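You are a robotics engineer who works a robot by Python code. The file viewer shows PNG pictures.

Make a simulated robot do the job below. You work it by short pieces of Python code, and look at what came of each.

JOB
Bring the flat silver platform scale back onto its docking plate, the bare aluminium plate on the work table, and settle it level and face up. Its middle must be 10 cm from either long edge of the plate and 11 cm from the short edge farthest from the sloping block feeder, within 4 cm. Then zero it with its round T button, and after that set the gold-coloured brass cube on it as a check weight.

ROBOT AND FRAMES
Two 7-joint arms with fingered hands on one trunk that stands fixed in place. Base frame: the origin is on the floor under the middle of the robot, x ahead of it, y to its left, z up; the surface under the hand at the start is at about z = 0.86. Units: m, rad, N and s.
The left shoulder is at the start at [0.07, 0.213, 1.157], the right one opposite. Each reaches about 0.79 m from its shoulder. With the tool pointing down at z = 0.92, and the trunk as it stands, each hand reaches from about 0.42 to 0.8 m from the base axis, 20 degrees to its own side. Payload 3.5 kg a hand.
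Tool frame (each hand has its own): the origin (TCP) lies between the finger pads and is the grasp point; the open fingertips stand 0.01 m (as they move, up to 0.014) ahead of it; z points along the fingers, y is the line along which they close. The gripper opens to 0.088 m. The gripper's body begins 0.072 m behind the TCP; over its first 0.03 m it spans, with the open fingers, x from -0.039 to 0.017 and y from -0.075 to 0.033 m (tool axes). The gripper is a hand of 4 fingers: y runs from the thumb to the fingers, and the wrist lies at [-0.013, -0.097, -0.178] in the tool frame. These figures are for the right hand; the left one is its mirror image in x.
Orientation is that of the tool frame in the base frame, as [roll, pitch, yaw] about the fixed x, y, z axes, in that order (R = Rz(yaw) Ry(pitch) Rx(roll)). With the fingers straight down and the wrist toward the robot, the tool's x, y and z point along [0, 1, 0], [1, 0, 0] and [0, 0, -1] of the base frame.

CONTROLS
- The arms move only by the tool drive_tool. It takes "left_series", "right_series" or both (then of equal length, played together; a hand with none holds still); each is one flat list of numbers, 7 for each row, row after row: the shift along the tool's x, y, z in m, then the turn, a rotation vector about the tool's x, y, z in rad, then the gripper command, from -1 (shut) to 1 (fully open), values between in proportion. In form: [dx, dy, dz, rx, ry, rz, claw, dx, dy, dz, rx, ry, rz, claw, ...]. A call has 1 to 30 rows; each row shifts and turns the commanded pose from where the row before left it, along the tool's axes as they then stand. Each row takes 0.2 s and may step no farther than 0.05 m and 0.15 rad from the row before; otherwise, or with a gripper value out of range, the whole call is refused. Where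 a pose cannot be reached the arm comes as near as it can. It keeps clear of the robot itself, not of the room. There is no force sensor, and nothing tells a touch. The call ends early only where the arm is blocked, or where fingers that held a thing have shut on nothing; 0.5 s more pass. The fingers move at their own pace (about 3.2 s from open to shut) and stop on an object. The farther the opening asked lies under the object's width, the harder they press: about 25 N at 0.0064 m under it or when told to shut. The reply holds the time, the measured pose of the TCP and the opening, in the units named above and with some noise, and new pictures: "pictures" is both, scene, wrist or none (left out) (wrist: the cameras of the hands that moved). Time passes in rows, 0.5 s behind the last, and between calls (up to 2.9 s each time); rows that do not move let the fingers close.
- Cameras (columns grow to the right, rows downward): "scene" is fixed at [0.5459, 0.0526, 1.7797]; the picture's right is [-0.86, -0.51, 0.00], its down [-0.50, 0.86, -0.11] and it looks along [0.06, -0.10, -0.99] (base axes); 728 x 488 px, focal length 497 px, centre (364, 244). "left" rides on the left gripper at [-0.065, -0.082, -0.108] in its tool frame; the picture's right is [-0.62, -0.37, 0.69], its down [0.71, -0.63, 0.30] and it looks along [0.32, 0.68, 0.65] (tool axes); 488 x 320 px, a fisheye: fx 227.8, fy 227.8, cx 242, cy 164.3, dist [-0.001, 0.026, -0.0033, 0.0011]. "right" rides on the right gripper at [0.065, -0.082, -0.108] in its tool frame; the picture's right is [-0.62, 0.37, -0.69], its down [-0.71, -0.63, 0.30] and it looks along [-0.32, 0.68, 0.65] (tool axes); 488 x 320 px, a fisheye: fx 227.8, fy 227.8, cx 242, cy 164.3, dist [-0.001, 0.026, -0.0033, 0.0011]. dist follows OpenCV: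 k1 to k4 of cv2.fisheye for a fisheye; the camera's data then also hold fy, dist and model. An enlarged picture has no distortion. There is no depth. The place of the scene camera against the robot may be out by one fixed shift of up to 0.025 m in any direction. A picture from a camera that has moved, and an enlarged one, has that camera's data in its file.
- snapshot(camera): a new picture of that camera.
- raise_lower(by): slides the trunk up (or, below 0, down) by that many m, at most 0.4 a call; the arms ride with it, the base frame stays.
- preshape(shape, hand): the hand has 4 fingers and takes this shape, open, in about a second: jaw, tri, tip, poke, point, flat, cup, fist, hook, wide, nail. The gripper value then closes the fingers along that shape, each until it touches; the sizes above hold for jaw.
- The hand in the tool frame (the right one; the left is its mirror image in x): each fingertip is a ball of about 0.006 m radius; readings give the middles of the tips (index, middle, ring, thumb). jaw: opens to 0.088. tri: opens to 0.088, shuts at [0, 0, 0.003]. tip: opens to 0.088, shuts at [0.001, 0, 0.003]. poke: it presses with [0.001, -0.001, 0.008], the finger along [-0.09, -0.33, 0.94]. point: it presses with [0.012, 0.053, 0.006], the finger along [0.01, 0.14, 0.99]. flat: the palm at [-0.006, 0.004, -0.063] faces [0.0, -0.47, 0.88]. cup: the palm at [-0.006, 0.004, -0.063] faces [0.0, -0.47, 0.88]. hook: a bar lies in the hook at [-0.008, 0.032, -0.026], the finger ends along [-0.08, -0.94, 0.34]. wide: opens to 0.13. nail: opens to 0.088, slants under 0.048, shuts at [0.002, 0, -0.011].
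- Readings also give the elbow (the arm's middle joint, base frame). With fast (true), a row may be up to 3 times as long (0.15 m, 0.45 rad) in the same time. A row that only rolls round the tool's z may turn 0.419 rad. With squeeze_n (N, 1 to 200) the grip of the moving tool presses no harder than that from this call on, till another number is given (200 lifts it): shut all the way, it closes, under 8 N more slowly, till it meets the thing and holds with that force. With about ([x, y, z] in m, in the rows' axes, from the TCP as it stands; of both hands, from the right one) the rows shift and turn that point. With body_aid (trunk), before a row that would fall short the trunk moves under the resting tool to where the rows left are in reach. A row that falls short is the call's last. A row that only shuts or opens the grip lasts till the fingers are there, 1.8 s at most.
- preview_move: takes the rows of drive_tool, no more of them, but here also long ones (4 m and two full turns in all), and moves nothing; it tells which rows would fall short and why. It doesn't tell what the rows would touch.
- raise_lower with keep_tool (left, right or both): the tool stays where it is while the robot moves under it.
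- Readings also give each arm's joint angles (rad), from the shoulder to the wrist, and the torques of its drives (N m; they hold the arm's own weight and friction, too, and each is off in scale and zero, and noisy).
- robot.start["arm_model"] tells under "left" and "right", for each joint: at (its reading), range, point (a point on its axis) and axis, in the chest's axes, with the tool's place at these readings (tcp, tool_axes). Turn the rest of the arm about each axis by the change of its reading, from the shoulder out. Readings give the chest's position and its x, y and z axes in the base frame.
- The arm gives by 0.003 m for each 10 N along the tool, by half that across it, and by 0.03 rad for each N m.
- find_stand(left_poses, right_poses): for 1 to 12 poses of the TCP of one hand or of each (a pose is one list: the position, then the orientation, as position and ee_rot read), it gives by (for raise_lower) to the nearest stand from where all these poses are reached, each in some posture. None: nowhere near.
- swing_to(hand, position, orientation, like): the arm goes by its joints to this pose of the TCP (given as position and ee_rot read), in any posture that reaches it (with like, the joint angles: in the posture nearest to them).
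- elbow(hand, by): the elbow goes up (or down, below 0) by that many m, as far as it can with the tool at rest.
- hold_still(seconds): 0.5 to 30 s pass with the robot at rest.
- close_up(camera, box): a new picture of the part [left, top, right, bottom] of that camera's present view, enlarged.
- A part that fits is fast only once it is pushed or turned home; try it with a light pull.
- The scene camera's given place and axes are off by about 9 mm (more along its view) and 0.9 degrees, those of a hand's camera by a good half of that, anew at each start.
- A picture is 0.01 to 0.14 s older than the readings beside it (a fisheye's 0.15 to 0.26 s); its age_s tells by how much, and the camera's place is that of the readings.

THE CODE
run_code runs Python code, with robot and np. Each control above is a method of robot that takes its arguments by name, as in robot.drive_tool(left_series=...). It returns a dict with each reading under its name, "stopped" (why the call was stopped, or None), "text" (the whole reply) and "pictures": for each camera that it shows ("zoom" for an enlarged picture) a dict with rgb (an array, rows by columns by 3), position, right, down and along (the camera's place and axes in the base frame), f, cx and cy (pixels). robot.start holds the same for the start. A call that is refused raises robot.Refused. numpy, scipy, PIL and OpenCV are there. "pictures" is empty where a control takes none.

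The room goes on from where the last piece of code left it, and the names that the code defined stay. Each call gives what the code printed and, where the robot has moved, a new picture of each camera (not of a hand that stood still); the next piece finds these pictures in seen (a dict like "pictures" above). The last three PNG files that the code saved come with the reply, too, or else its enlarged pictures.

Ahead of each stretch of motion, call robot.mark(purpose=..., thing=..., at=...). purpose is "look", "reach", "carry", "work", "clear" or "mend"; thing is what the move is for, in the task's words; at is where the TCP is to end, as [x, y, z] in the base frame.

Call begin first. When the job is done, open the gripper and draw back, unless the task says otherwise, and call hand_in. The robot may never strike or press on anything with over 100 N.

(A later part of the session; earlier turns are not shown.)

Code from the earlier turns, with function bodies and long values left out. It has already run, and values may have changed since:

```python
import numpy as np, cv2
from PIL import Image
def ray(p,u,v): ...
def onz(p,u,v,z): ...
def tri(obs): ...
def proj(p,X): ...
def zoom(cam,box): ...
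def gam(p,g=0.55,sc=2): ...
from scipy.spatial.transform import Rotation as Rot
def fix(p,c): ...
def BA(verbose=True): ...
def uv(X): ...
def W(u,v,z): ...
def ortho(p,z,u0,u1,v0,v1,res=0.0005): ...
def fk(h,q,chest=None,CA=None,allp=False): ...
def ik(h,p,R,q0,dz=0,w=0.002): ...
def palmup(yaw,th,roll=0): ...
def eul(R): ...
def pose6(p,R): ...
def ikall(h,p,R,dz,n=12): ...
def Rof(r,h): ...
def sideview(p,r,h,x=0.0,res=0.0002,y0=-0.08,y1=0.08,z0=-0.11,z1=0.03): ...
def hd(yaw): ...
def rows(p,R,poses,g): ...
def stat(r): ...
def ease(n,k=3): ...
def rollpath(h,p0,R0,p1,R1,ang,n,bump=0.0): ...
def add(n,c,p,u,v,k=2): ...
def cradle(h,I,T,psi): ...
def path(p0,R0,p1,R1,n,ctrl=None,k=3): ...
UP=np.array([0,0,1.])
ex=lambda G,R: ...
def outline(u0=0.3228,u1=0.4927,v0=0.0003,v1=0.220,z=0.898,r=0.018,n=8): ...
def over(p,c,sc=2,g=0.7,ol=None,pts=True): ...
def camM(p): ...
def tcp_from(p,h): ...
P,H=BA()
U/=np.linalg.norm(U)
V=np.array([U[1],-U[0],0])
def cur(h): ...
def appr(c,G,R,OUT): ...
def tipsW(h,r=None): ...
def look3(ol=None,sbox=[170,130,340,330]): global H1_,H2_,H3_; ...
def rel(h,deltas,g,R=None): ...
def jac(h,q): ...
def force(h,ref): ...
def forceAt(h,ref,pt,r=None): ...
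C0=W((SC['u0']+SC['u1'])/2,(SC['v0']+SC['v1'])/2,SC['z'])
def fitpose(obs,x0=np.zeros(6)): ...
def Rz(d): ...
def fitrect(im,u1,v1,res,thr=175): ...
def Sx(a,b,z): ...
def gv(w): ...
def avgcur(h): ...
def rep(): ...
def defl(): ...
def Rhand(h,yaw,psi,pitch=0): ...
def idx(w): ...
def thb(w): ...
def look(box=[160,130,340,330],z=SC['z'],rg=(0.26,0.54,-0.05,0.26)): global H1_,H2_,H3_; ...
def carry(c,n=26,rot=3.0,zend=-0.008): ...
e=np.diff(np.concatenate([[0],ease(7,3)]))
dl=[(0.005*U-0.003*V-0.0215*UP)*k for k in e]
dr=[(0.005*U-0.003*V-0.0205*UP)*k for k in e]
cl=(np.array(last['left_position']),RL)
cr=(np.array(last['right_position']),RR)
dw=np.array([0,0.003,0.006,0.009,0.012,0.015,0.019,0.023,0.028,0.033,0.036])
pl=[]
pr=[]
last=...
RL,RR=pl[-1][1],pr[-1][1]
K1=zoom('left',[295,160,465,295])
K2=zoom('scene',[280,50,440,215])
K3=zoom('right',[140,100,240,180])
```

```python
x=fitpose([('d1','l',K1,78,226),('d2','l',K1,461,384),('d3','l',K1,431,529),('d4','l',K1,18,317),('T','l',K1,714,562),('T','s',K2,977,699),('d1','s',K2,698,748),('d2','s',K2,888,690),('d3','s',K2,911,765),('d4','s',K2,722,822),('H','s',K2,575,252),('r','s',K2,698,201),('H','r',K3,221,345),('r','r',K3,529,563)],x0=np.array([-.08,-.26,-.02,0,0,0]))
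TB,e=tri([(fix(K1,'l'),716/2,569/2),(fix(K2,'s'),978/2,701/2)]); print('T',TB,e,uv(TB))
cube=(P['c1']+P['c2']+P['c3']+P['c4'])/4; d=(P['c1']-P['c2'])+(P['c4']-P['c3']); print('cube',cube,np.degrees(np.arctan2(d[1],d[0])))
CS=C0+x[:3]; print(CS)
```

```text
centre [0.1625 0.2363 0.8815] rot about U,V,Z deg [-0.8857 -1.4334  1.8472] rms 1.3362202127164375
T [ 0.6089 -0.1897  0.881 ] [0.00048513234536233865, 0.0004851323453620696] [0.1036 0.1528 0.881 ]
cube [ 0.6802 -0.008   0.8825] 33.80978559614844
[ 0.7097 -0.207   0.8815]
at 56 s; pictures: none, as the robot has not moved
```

```python
cl=(np.array(last['left_position']),RL); cr=(np.array(last['right_position']),RR)
RP=Rhand('right',0,5,16); PK=np.array([0.001,-0.001,0.008])
HP=TB+0.03*UP-RP@PK
LH=np.array([0.55,0.22,1.0]); RLH=Rhand('left',-10,10,0)
pl=path(*cl,LH,RLH,16,[cl[0]+[0,0.008,0.07],cl[0]+[-0.03,0.08,0.12]]); pr=path(*cr,HP,RP,16,[cr[0]+[-0.003,-0.012,0.07],HP+0.03*UP])
for a,b in zip(pl[:8],pr[:8]): print(uv(a[0]+a[1]@thb(0.08)),uv(b[0]+b[1]@thb(0.077)))
rl=rows(*cl,pl,gv(0.08)); rr=rows(*cr,pr,[gv(w) for w in np.interp(np.arange(16),[0,3,15],[0.075,0.075,0.03])]); print(stat(rl),stat(rr))
pv=robot.preview_move(left_series=rl,right_series=rr); print(pv['text'])
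if pv['text'].startswith('every row'):
    robot.mark(purpose='reach',thing='round T button',at=[float(x) for x in HP])
    last=robot.drive_tool(left_series=rl,right_series=rr,squeeze_n=200)
    last=robot.preshape(shape='poke',hand='right'); rep()
    K2=zoom('scene',[280,50,440,215]);K3=zoom('right',[140,140,300,300])
    P['TB']=TB
    Image.fromarray(over(K2,'s')).save('b2.png');Image.fromarray(over(K3,'r')).save('b3.png')
```

```text
[0.1855 0.113  0.8734] [0.0687 0.283  0.8745]
[0.1871 0.1103 0.8829] [0.0671 0.2818 0.8829]
[0.1903 0.1044 0.8965] [0.0656 0.2761 0.8938]
[0.1945 0.0961 0.9096] [0.0648 0.2665 0.903 ]
[0.1997 0.0851 0.9219] [0.0647 0.2537 0.9105]
[0.206  0.0713 0.9335] [0.0651 0.2384 0.9163]
[0.2135 0.0544 0.9443] [0.0659 0.2216 0.9205]
[0.2223 0.0342 0.9543] [0.0669 0.2039 0.9231]
(16, np.float64(0.0464), np.float64(0.0479)) (16, np.float64(0.0189), np.float64(0.05))
every row is in reach
left fingertips at the last pose, as now bent (base frame): [[0.596, 0.212, 0.996], [0.549, 0.235, 1.038], [0.549, 0.25, 1.042], [0.505, 0.228, 0.997]]
right fingertips at the last pose, as now bent (base frame): [[0.652, -0.188, 0.924], [0.595, -0.2, 0.955], [0.591, -0.215, 0.958], [0.567, -0.189, 0.901]]
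clock: 61.8
left_position: [0.5492, 0.22, 1.0009]
left_ee_rot: [-3.133, 0.176, 1.398]
left_gripper_width: 0.0797
left_shape: tip
left_fingertips: [[-0.0004, 0.0445, 0.0036], [0.0078, -0.0021, -0.04], [0.0212, -0.0064, -0.0471], [0.001, -0.0452, 0.0018]]
left_joint angles: [2.532, 0.773, 0.782, 1.747, 0.791, -0.29, -0.641]
left_joint torques: [10.74, -5.03, 5.99, -1.65, -0.7, 0.25, 0.0]
left_elbow: [0.2125, 0.403, 1.2273]
right_position: [0.6092, -0.1893, 0.9151]
right_ee_rot: [2.859, -0.082, 1.598]
right_gripper_width: 0.0
right_shape: poke
right_fingertips: [[0.0014, 0.0038, 0.0041], [-0.007, -0.0028, -0.0347], [-0.0215, -0.0061, -0.0419], [0.0089, 0.0013, -0.0329]]
right_joint angles: [2.416, 0.475, 0.463, 1.871, 0.379, 0.323, -0.319]
right_joint torques: [12.39, -2.66, 4.04, -3.64, -0.5, 0.51, 0.08]
right_elbow: [0.2681, -0.3365, 1.2411]
trunk travel left (down, up): [-0.62, 0.22]
chest position: [0.004, 0.0008, 1.0557]
chest axes: [[1.0, 0.0, -0.0032], [0.0, 1.0, -0.0003], [0.0032, 0.0003, 1.0]]
left index [ 0.2162 -0.3772  0.997 ] thumb [ 0.1663 -0.4517  0.9993]
right index [-0.0515 -0.0808  0.9123] thumb [-0.0576 -0.093   0.9477]
at 62 s; pictures: scene, right, left, b2.png, b3.png
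```

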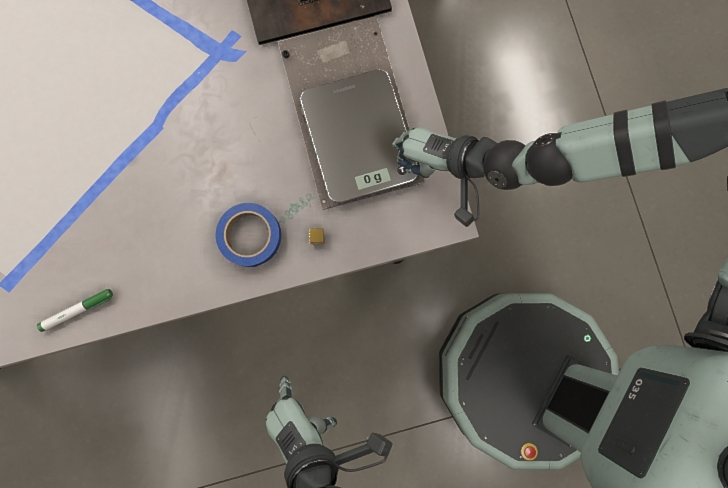

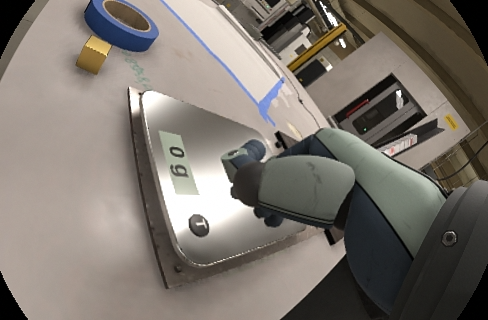

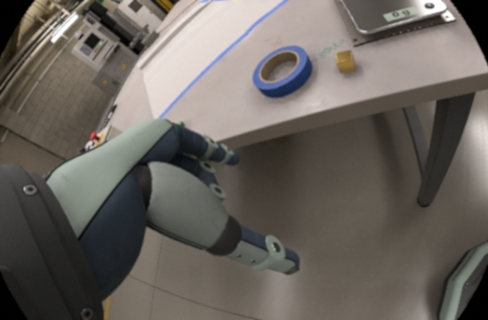

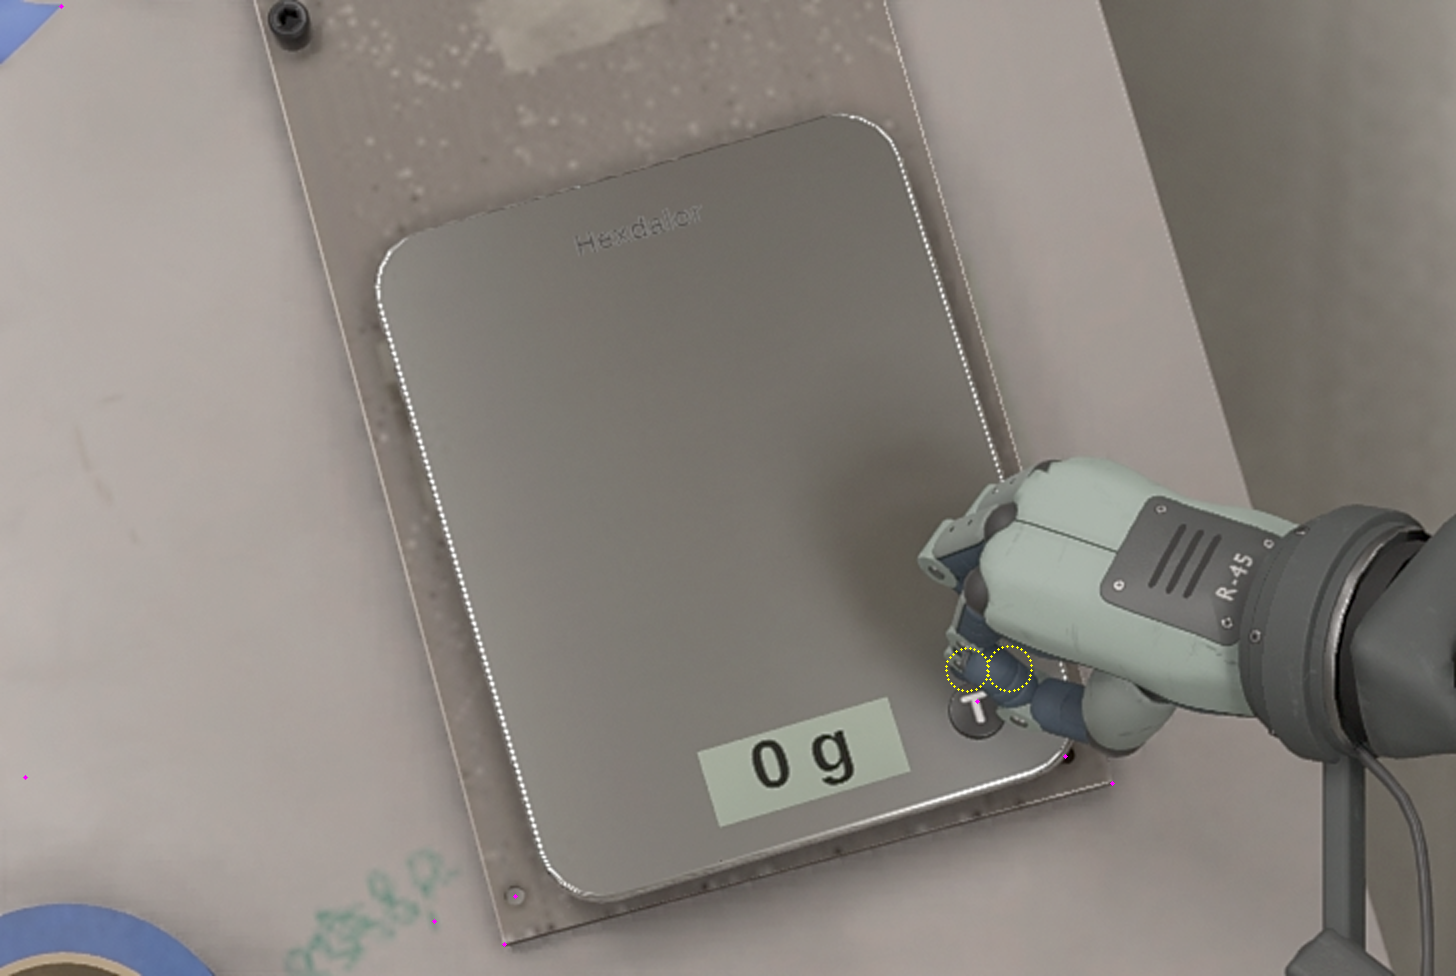

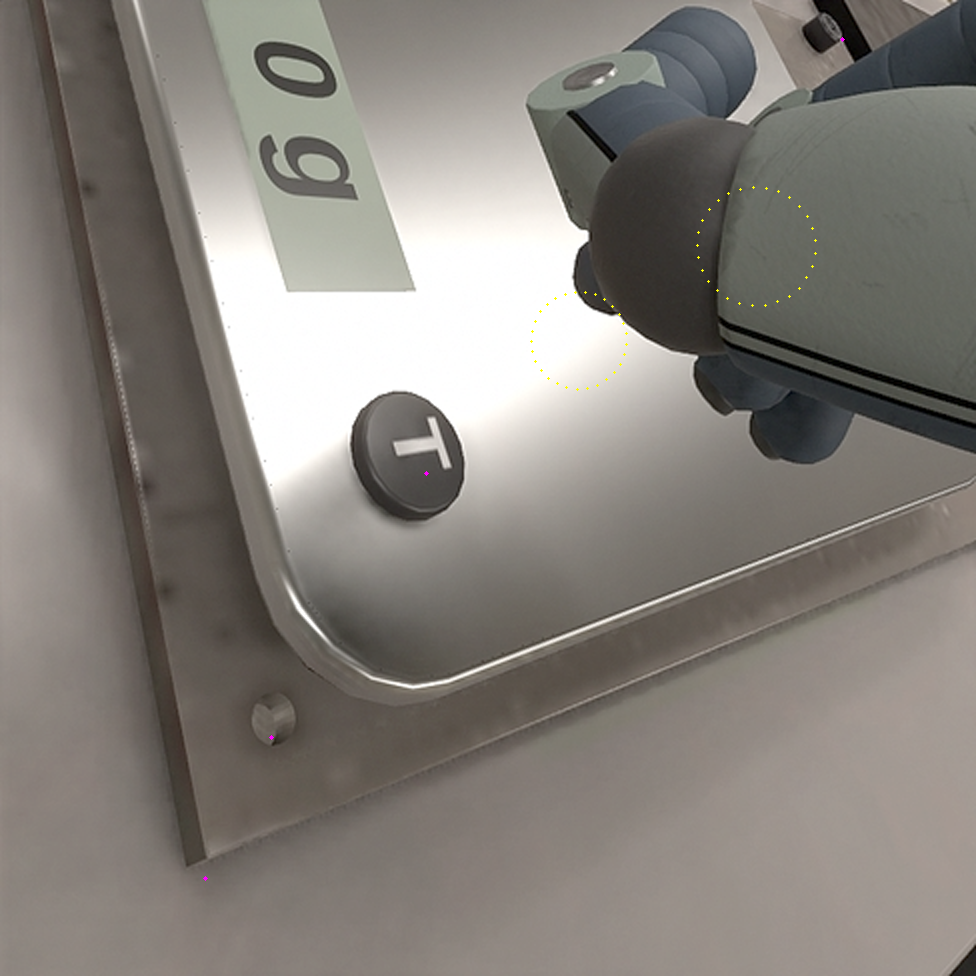

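```python
K2=zoom('scene',[350,120,470,200]);K3=zoom('right',[140,140,300,300]); K1=zoom('left',[380,0,460,40])
Image.fromarray(over(K1,'l')).save('b1.png');Image.fromarray(over(K2,'s')).save('b2.png');Image.fromarray(over(K3,'r')).save('b3.png')
```

```text
at 62 s; pictures: b1.png, b2.png, b3.png
```

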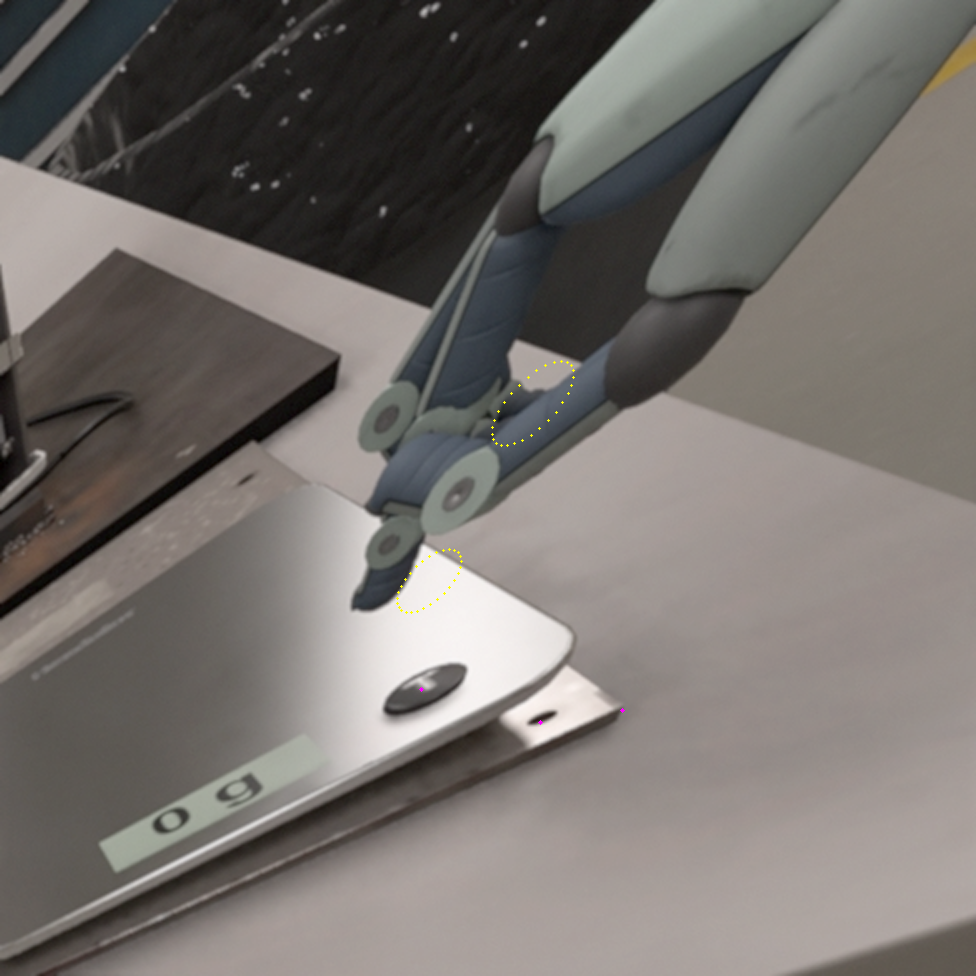

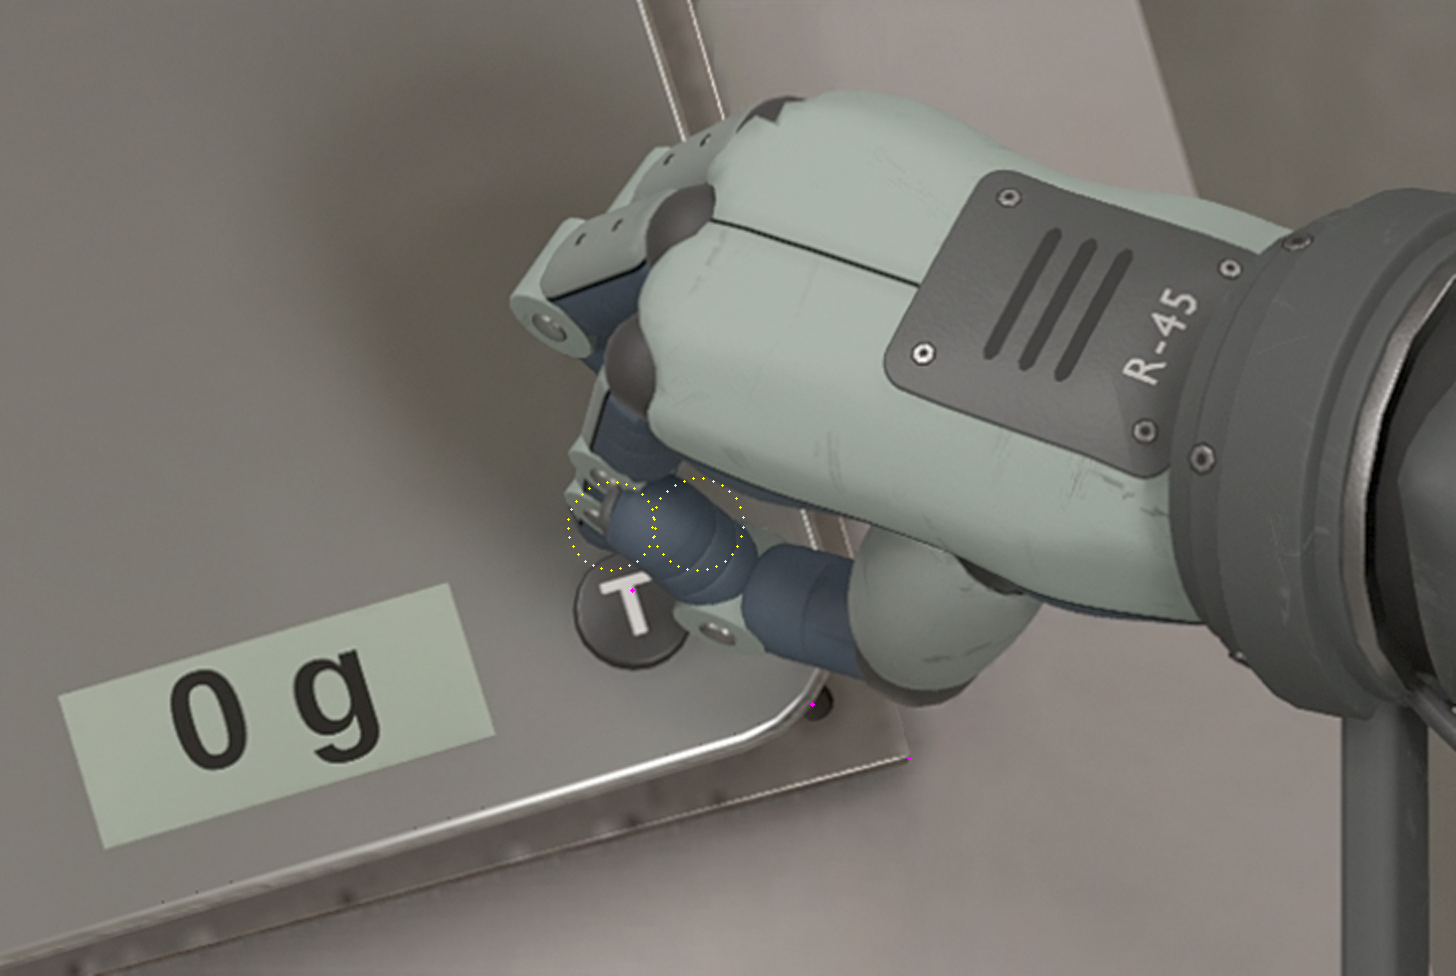

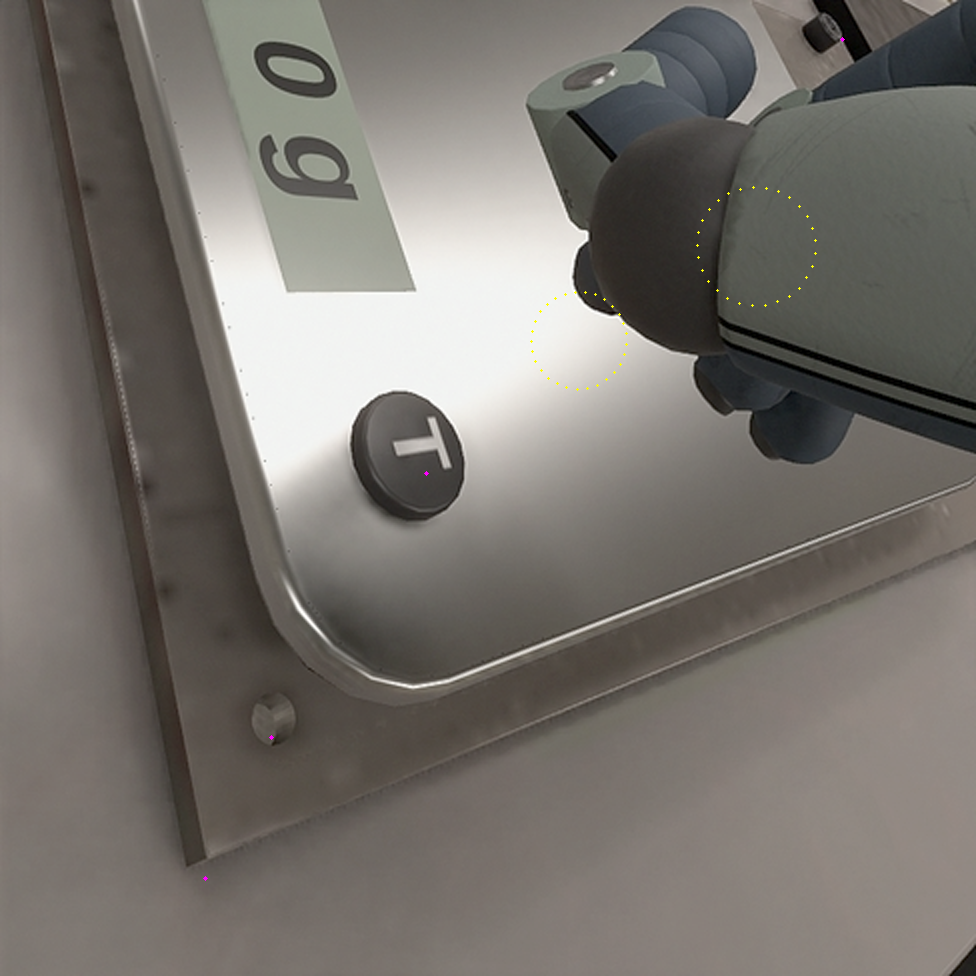

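```python
TB=onz(fix(K2,'s'),633/2,609/2,0.881); print(TB,tri([(fix(K2,'s'),633/2,609/2),(fix(K1,'l'),426/2,687/2),(fix(K3,'r'),414/2,453/2)])); P['TB']=TB
cr=avgcur('right'); goal=TB+0.006*UP-RP@PK
robot.mark(purpose='reach',thing='round T button',at=[float(x) for x in goal])
last=robot.drive_tool(right_series=rel('right',[(goal-cr[0])*k for k in(.2,.35,.3,.15)],1,RP)); rep(); print(tipsW('right')[0]-TB)
def lookT():
    global K1,K2,K3
    K2=zoom('scene',[350,120,470,200]);K3=zoom('right',[140,120,300,280]); K1=zoom('left',[380,0,460,40])
    Image.fromarray(over(K1,'l',pts=False)).save('b1.png');Image.fromarray(over(K2,'s',pts=False)).save('b2.png');Image.fromarray(over(K3,'r',pts=False)).save('b3.png')
lookT(); hov3=last
```

```text
[ 0.6073 -0.1873  0.881 ] (array([ 0.6069, -0.186 ,  0.8839]), [0.0005142953133287875, 0.0008609173821361002, 0.0007877590678292099])
clock: 63.0
left_position: [0.5493, 0.22, 1.0008]
left_ee_rot: [-3.133, 0.176, 1.398]
left_gripper_width: 0.0797
left_shape: tip
left_fingertips: [[-0.0004, 0.0445, 0.0036], [0.0078, -0.0021, -0.04], [0.0212, -0.0064, -0.0471], [0.001, -0.0452, 0.0018]]
left_joint angles: [2.532, 0.773, 0.782, 1.747, 0.791, -0.29, -0.641]
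left_joint torques: [10.91, -4.69, 5.93, -1.74, -0.68, 0.25, 0.03]
left_elbow: [0.2125, 0.403, 1.2273]
right_position: [0.6065, -0.1896, 0.8948]
right_ee_rot: [2.863, -0.082, 1.598]
right_gripper_width: 0.0
right_shape: poke
right_fingertips: [[0.0015, -0.0002, 0.0027], [-0.0065, -0.0039, -0.0382], [-0.0202, -0.005, -0.0458], [0.0046, -0.0033, -0.0336]]
right_joint angles: [2.372, 0.473, 0.45, 1.88, 0.353, 0.374, -0.326]
right_joint torques: [12.15, -2.28, 3.96, -3.24, -0.63, 0.6, 0.02]
right_elbow: [0.278, -0.3351, 1.234]
right joints allow a turn about the tool's z of: [1.92, -4.014]
trunk travel left (down, up): [-0.62, 0.22]
chest position: [0.0041, 0.0009, 1.0557]
chest axes: [[1.0, 0.0, -0.0034], [0.0, 1.0, -0.0003], [0.0034, 0.0003, 1.0]]
left index [ 0.2163 -0.3771  0.9969] thumb [ 0.1664 -0.4517  0.9992]
right index [-0.0567 -0.0855  0.8923] thumb [-0.0659 -0.0947  0.9265]
[-0.0003 -0.0006  0.0113]
at 63 s; pictures: scene, right, b1.png, b2.png, b3.png
```

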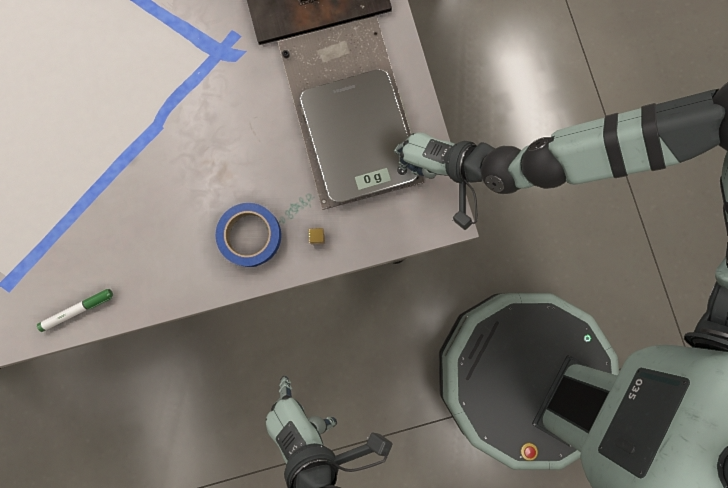

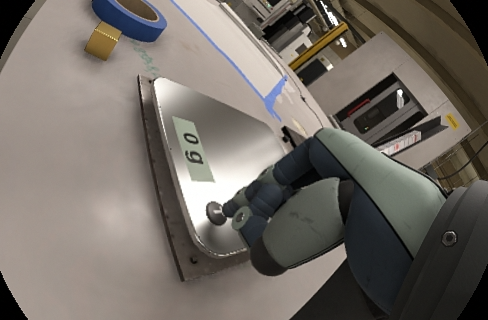

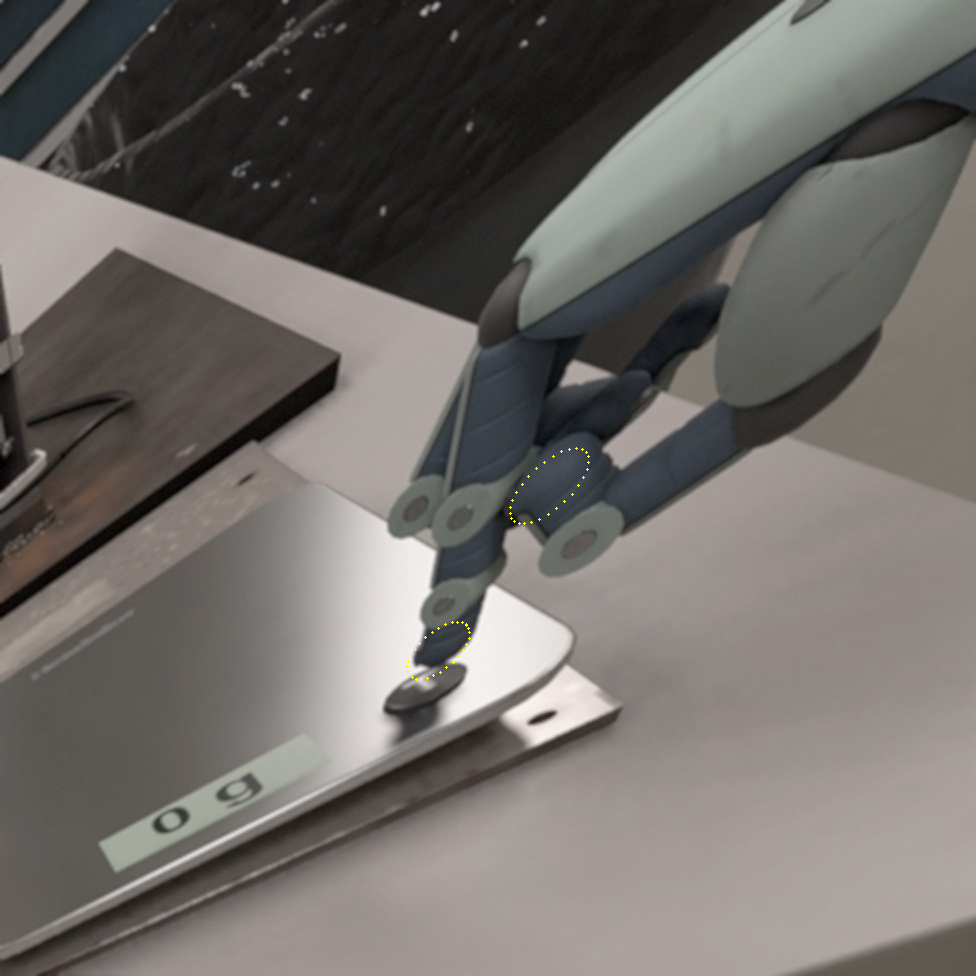

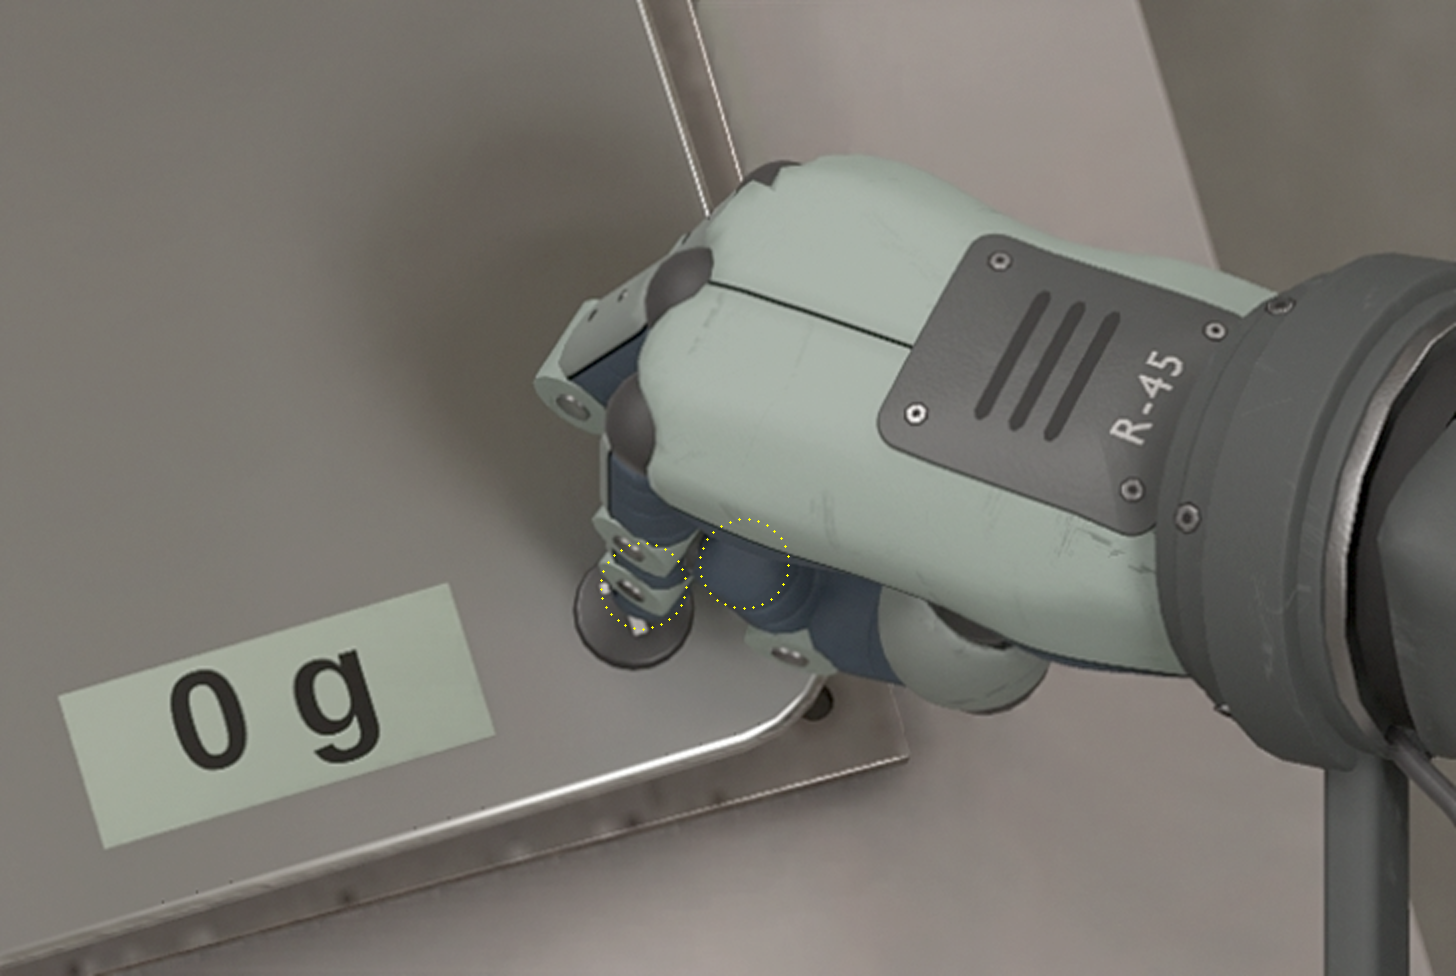

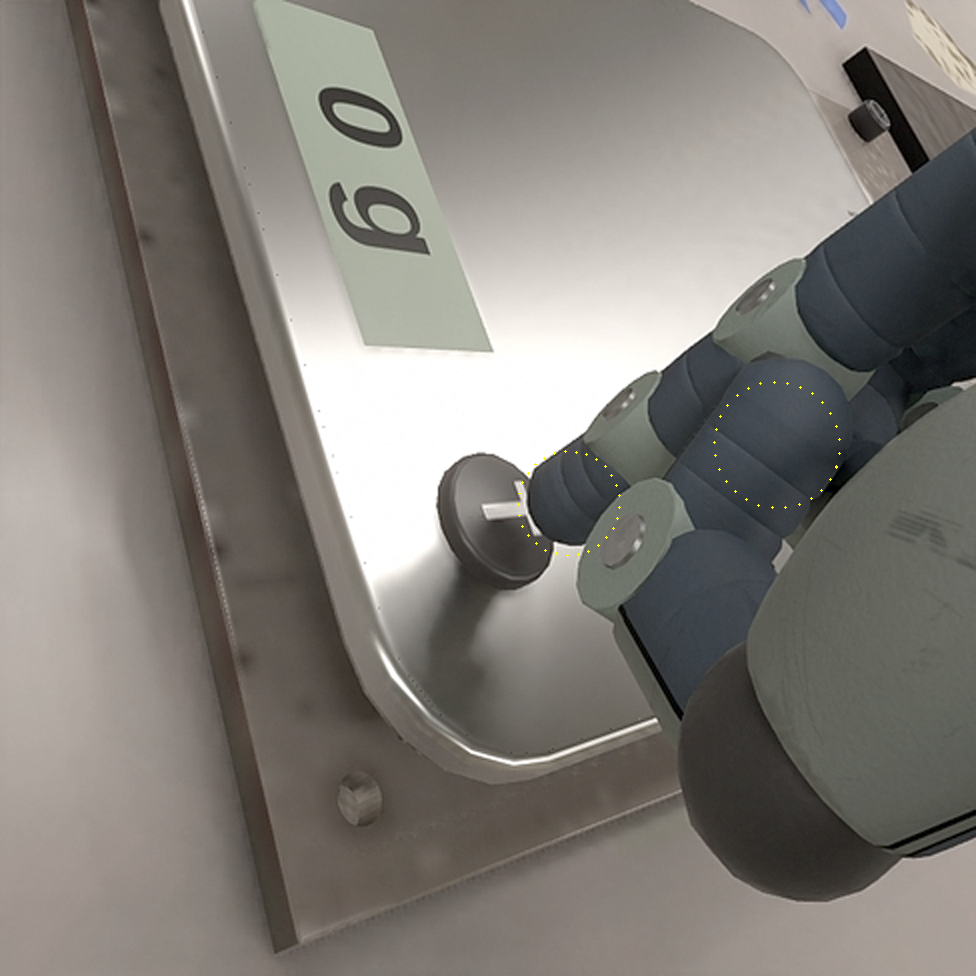

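```python
Kpre=zoom('right',[195,190,245,240]); KpreL=K1
robot.mark(purpose='work',thing='round T button',at=[float(x) for x in goal-0.009*UP])
last=robot.drive_tool(right_series=rel('right',[np.array([0.0005,0.001,-0.003]),-0.003*UP,-0.002*UP,-0.001*UP],1,RP)); rep(); print(tipsW('right')[0]-TB, forceAt('right',hov3,PK))
lookT(); Kp=zoom('right',[195,190,245,240]); Image.fromarray(np.hstack([gam(Kpre,.6,1.5),gam(Kp,.6,1.5)])).save('b2.png')
```

```text
clock: 64.0
left_position: [0.5496, 0.219, 1.0002]
left_ee_rot: [-3.135, 0.176, 1.399]
left_gripper_width: 0.0797
left_shape: tip
left_fingertips: [[-0.0004, 0.0445, 0.0036], [0.0078, -0.0021, -0.04], [0.0212, -0.0064, -0.0471], [0.001, -0.0452, 0.0018]]
left_joint angles: [2.531, 0.771, 0.78, 1.745, 0.791, -0.29, -0.642]
left_joint torques: [10.48, -5.44, 5.88, -2.09, -0.76, 0.22, 0.01]
left_elbow: [0.2125, 0.403, 1.2273]
right_position: [0.6075, -0.1876, 0.8896]
right_ee_rot: [2.854, -0.085, 1.598]
right_gripper_width: 0.0
right_shape: poke
right_fingertips: [[0.0015, -0.0002, 0.0027], [-0.0065, -0.0039, -0.0382], [-0.0202, -0.005, -0.0458], [0.0052, -0.0026, -0.0341]]
right_joint angles: [2.353, 0.468, 0.45, 1.873, 0.34, 0.391, -0.328]
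right_joint torques: [8.88, -3.31, 2.64, -2.31, -0.32, -0.23, 0.06]
right_elbow: [0.2808, -0.3327, 1.2278]
right joints allow a turn about the tool's z of: [1.92, -4.189]
trunk travel left (down, up): [-0.62, 0.22]
chest position: [0.0013, 0.0005, 1.0565]
chest axes: [[1.0, -0.0001, -0.002], [0.0001, 1.0, -0.0004], [0.002, 0.0004, 1.0]]
left index [ 0.2158 -0.3762  0.9964] thumb [ 0.1658 -0.4507  0.9985]
right index [-0.0545 -0.0862  0.8871] thumb [-0.0633 -0.0955  0.9219]
[0.0008 0.0014 0.0061] (array([ 2.67,  0.74, -7.72]), array([-0.47,  0.58,  0.08,  0.51, -0.03,  0.09, -0.08]))
at 64 s; pictures: scene, right, b1.png, b3.png, b2.png
```

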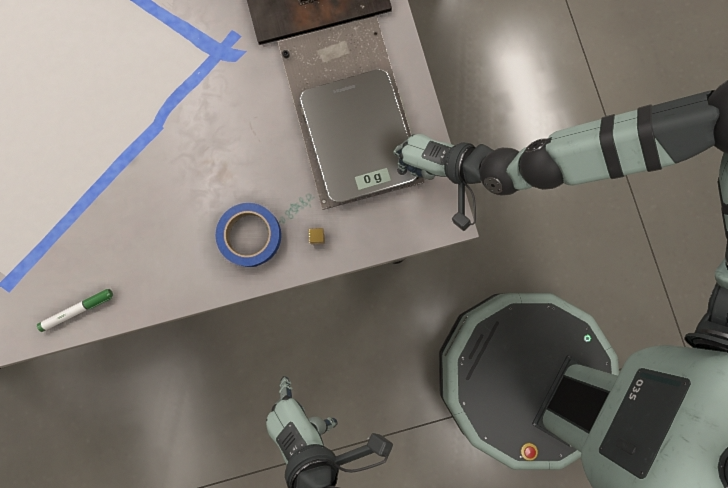

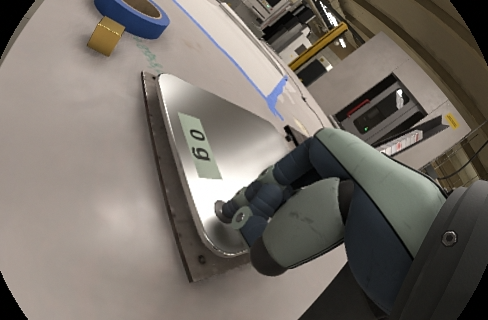

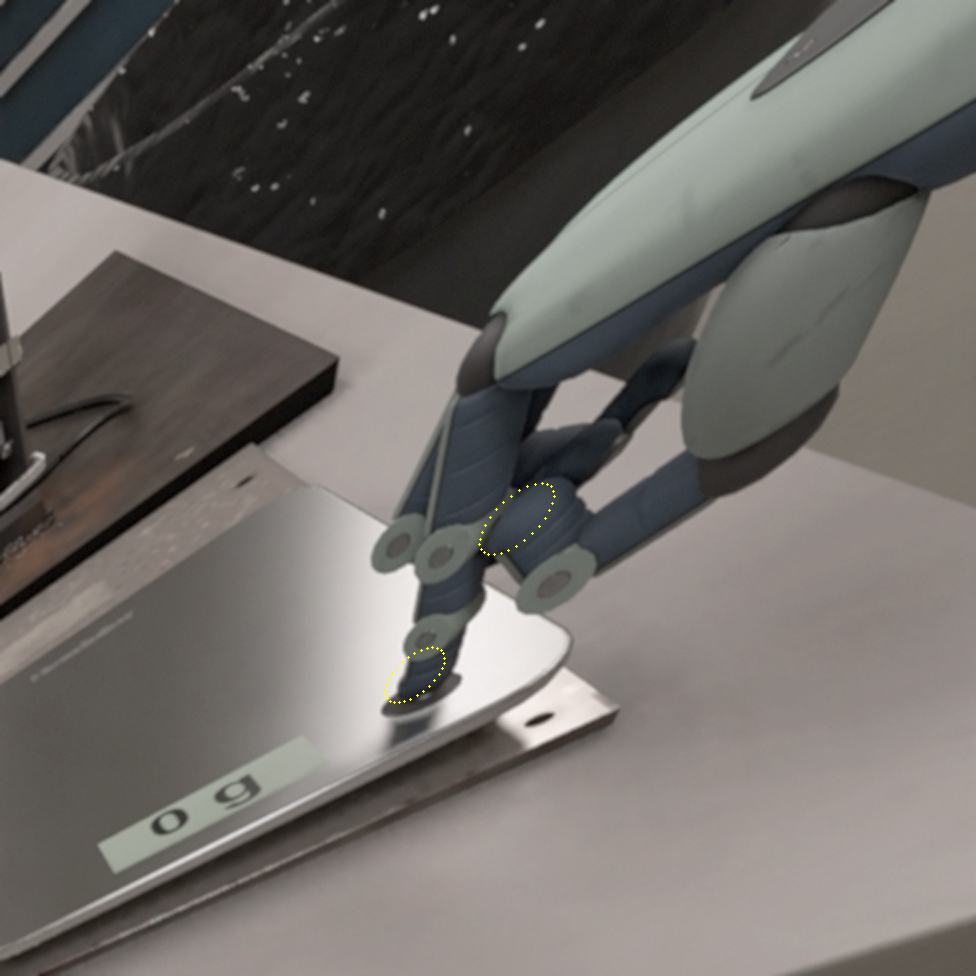

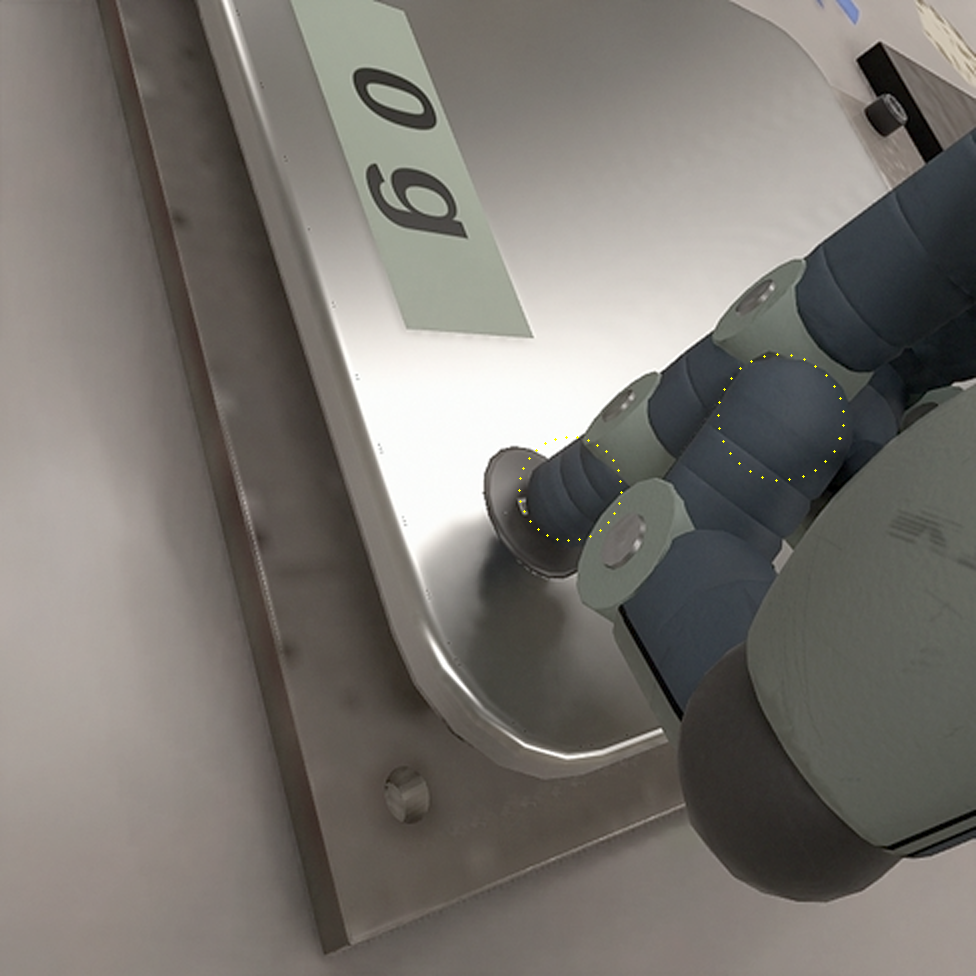

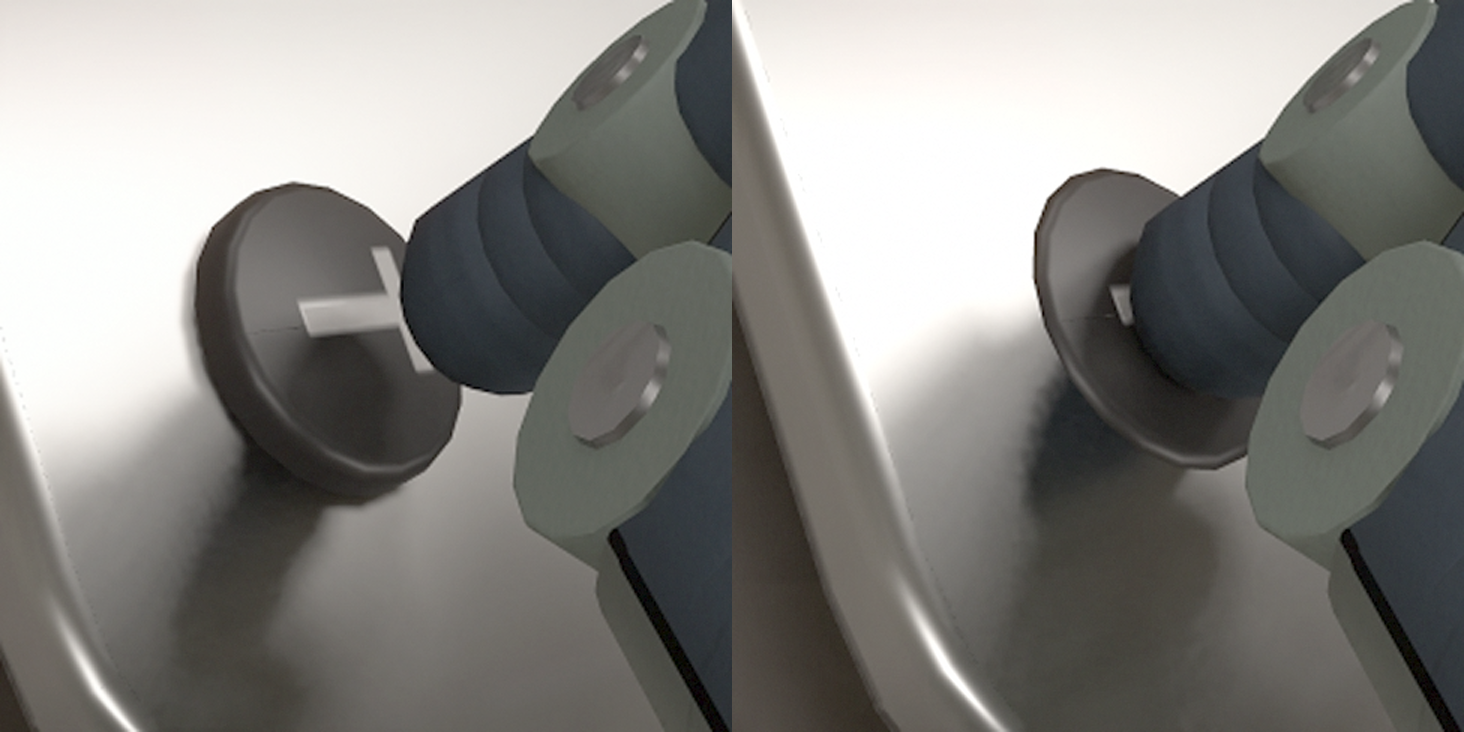

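```python
cr=(goal+np.array([0.0005,0.001,-0.009]),RP)
RC=Rhand('right',33.8,0,0); GC=np.array([cube[0],cube[1],0.875]); HC=GC+0.05*UP
pr=path(*cr,HC,RC,13,[cr[0]+0.06*UP,HC+0.02*UP])
rr=rows(*cr,pr,1); print(stat(rr))
pv=robot.preview_move(right_series=rows(*cr,pr+[(GC,RC)],1)); print(pv['text'])
if pv['text'].startswith('every row'):
    robot.mark(purpose='reach',thing='brass cube',at=[float(x) for x in GC])
    last=robot.drive_tool(right_series=rr)
    last=robot.preshape(shape='tri',hand='right'); rep()
    K2=zoom('scene',[280,50,440,215]); Image.fromarray(gam(K2,0.9,1.5)).save('b2.png')
```

```text
(13, np.float64(0.0266), np.float64(0.0587))
every row is in reach
right fingertips at the last pose, as now bent (base frame): [[0.678, -0.007, 0.873], [0.681, -0.015, 0.915], [0.687, -0.028, 0.922], [0.675, -0.005, 0.909]]
clock: 68.3
left_position: [0.5503, 0.2218, 1.0008]
left_ee_rot: [-3.134, 0.177, 1.4]
left_gripper_width: 0.0797
left_shape: tip
left_fingertips: [[-0.0004, 0.0445, 0.0036], [0.0078, -0.0021, -0.04], [0.0212, -0.0064, -0.0471], [0.001, -0.0452, 0.0018]]
left_joint angles: [2.534, 0.773, 0.782, 1.749, 0.792, -0.29, -0.641]
left_joint torques: [10.91, -4.83, 6.02, -1.92, -0.69, 0.27, 0.02]
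left_elbow: [0.2163, 0.4038, 1.2292]
right_position: [0.6825, -0.0086, 0.9251]
right_ee_rot: [3.139, 0.001, 2.167]
right_gripper_width: 0.0811
right_shape: tri
right_fingertips: [[0.0074, 0.0482, 0.003], [-0.0079, 0.0444, 0.0041], [-0.0202, -0.005, -0.0458], [-0.0004, -0.0474, 0.002]]
right_joint angles: [2.077, -0.059, 0.546, 0.909, 0.243, -0.574, -0.609]
right_joint torques: [16.43, 1.42, 2.26, -4.77, -0.56, 0.41, 0.01]
right_elbow: [0.3405, -0.1806, 1.1757]
trunk travel left (down, up): [-0.62, 0.22]
chest position: [0.0024, 0.0015, 1.0562]
chest axes: [[1.0, 0.0, -0.0037], [0.0, 1.0, -0.0011], [0.0037, 0.0011, 1.0]]
left index [ 0.2183 -0.3777  0.997 ] thumb [ 0.1682 -0.4522  0.9992]
right index [ 0.1724 -0.1566  0.9222] thumb [ 0.077  -0.1671  0.923 ]
at 68 s; pictures: scene, right, b2.png
```

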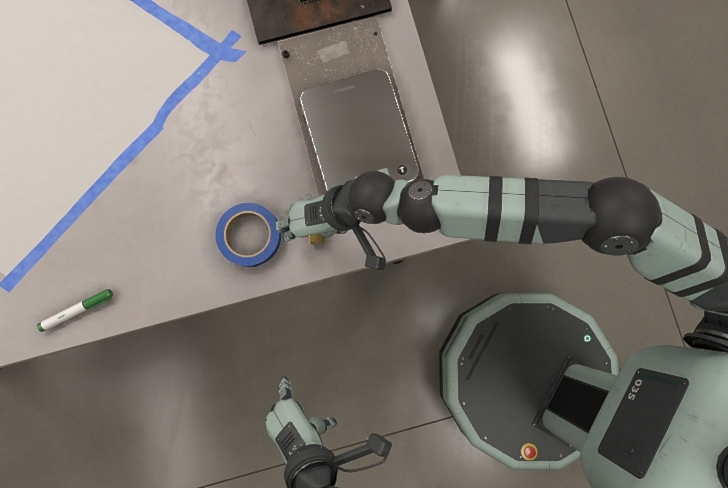

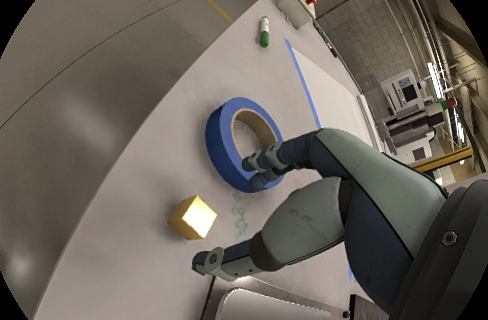

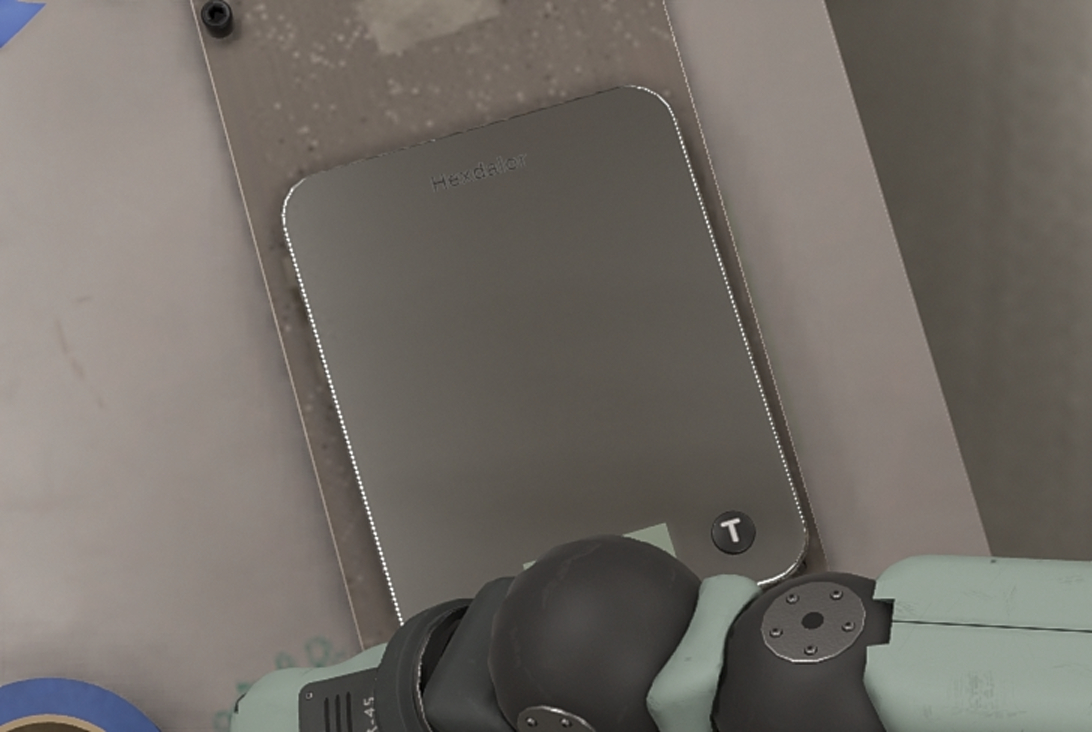

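```python
K3=zoom('right',[150,170,260,290]); K1=zoom('left',[380,0,460,40])
Image.fromarray(over(K3,'r')).save('b3.png');Image.fromarray(gam(K1,0.8,1.5)).save('b1.png')
cr=avgcur('right'); print(cr[0],eul(cr[1]))
```

```text
[ 0.6808 -0.0083  0.9255] [3.1393 0.0012 2.1659]
at 68 s; pictures: b3.png, b1.png
```

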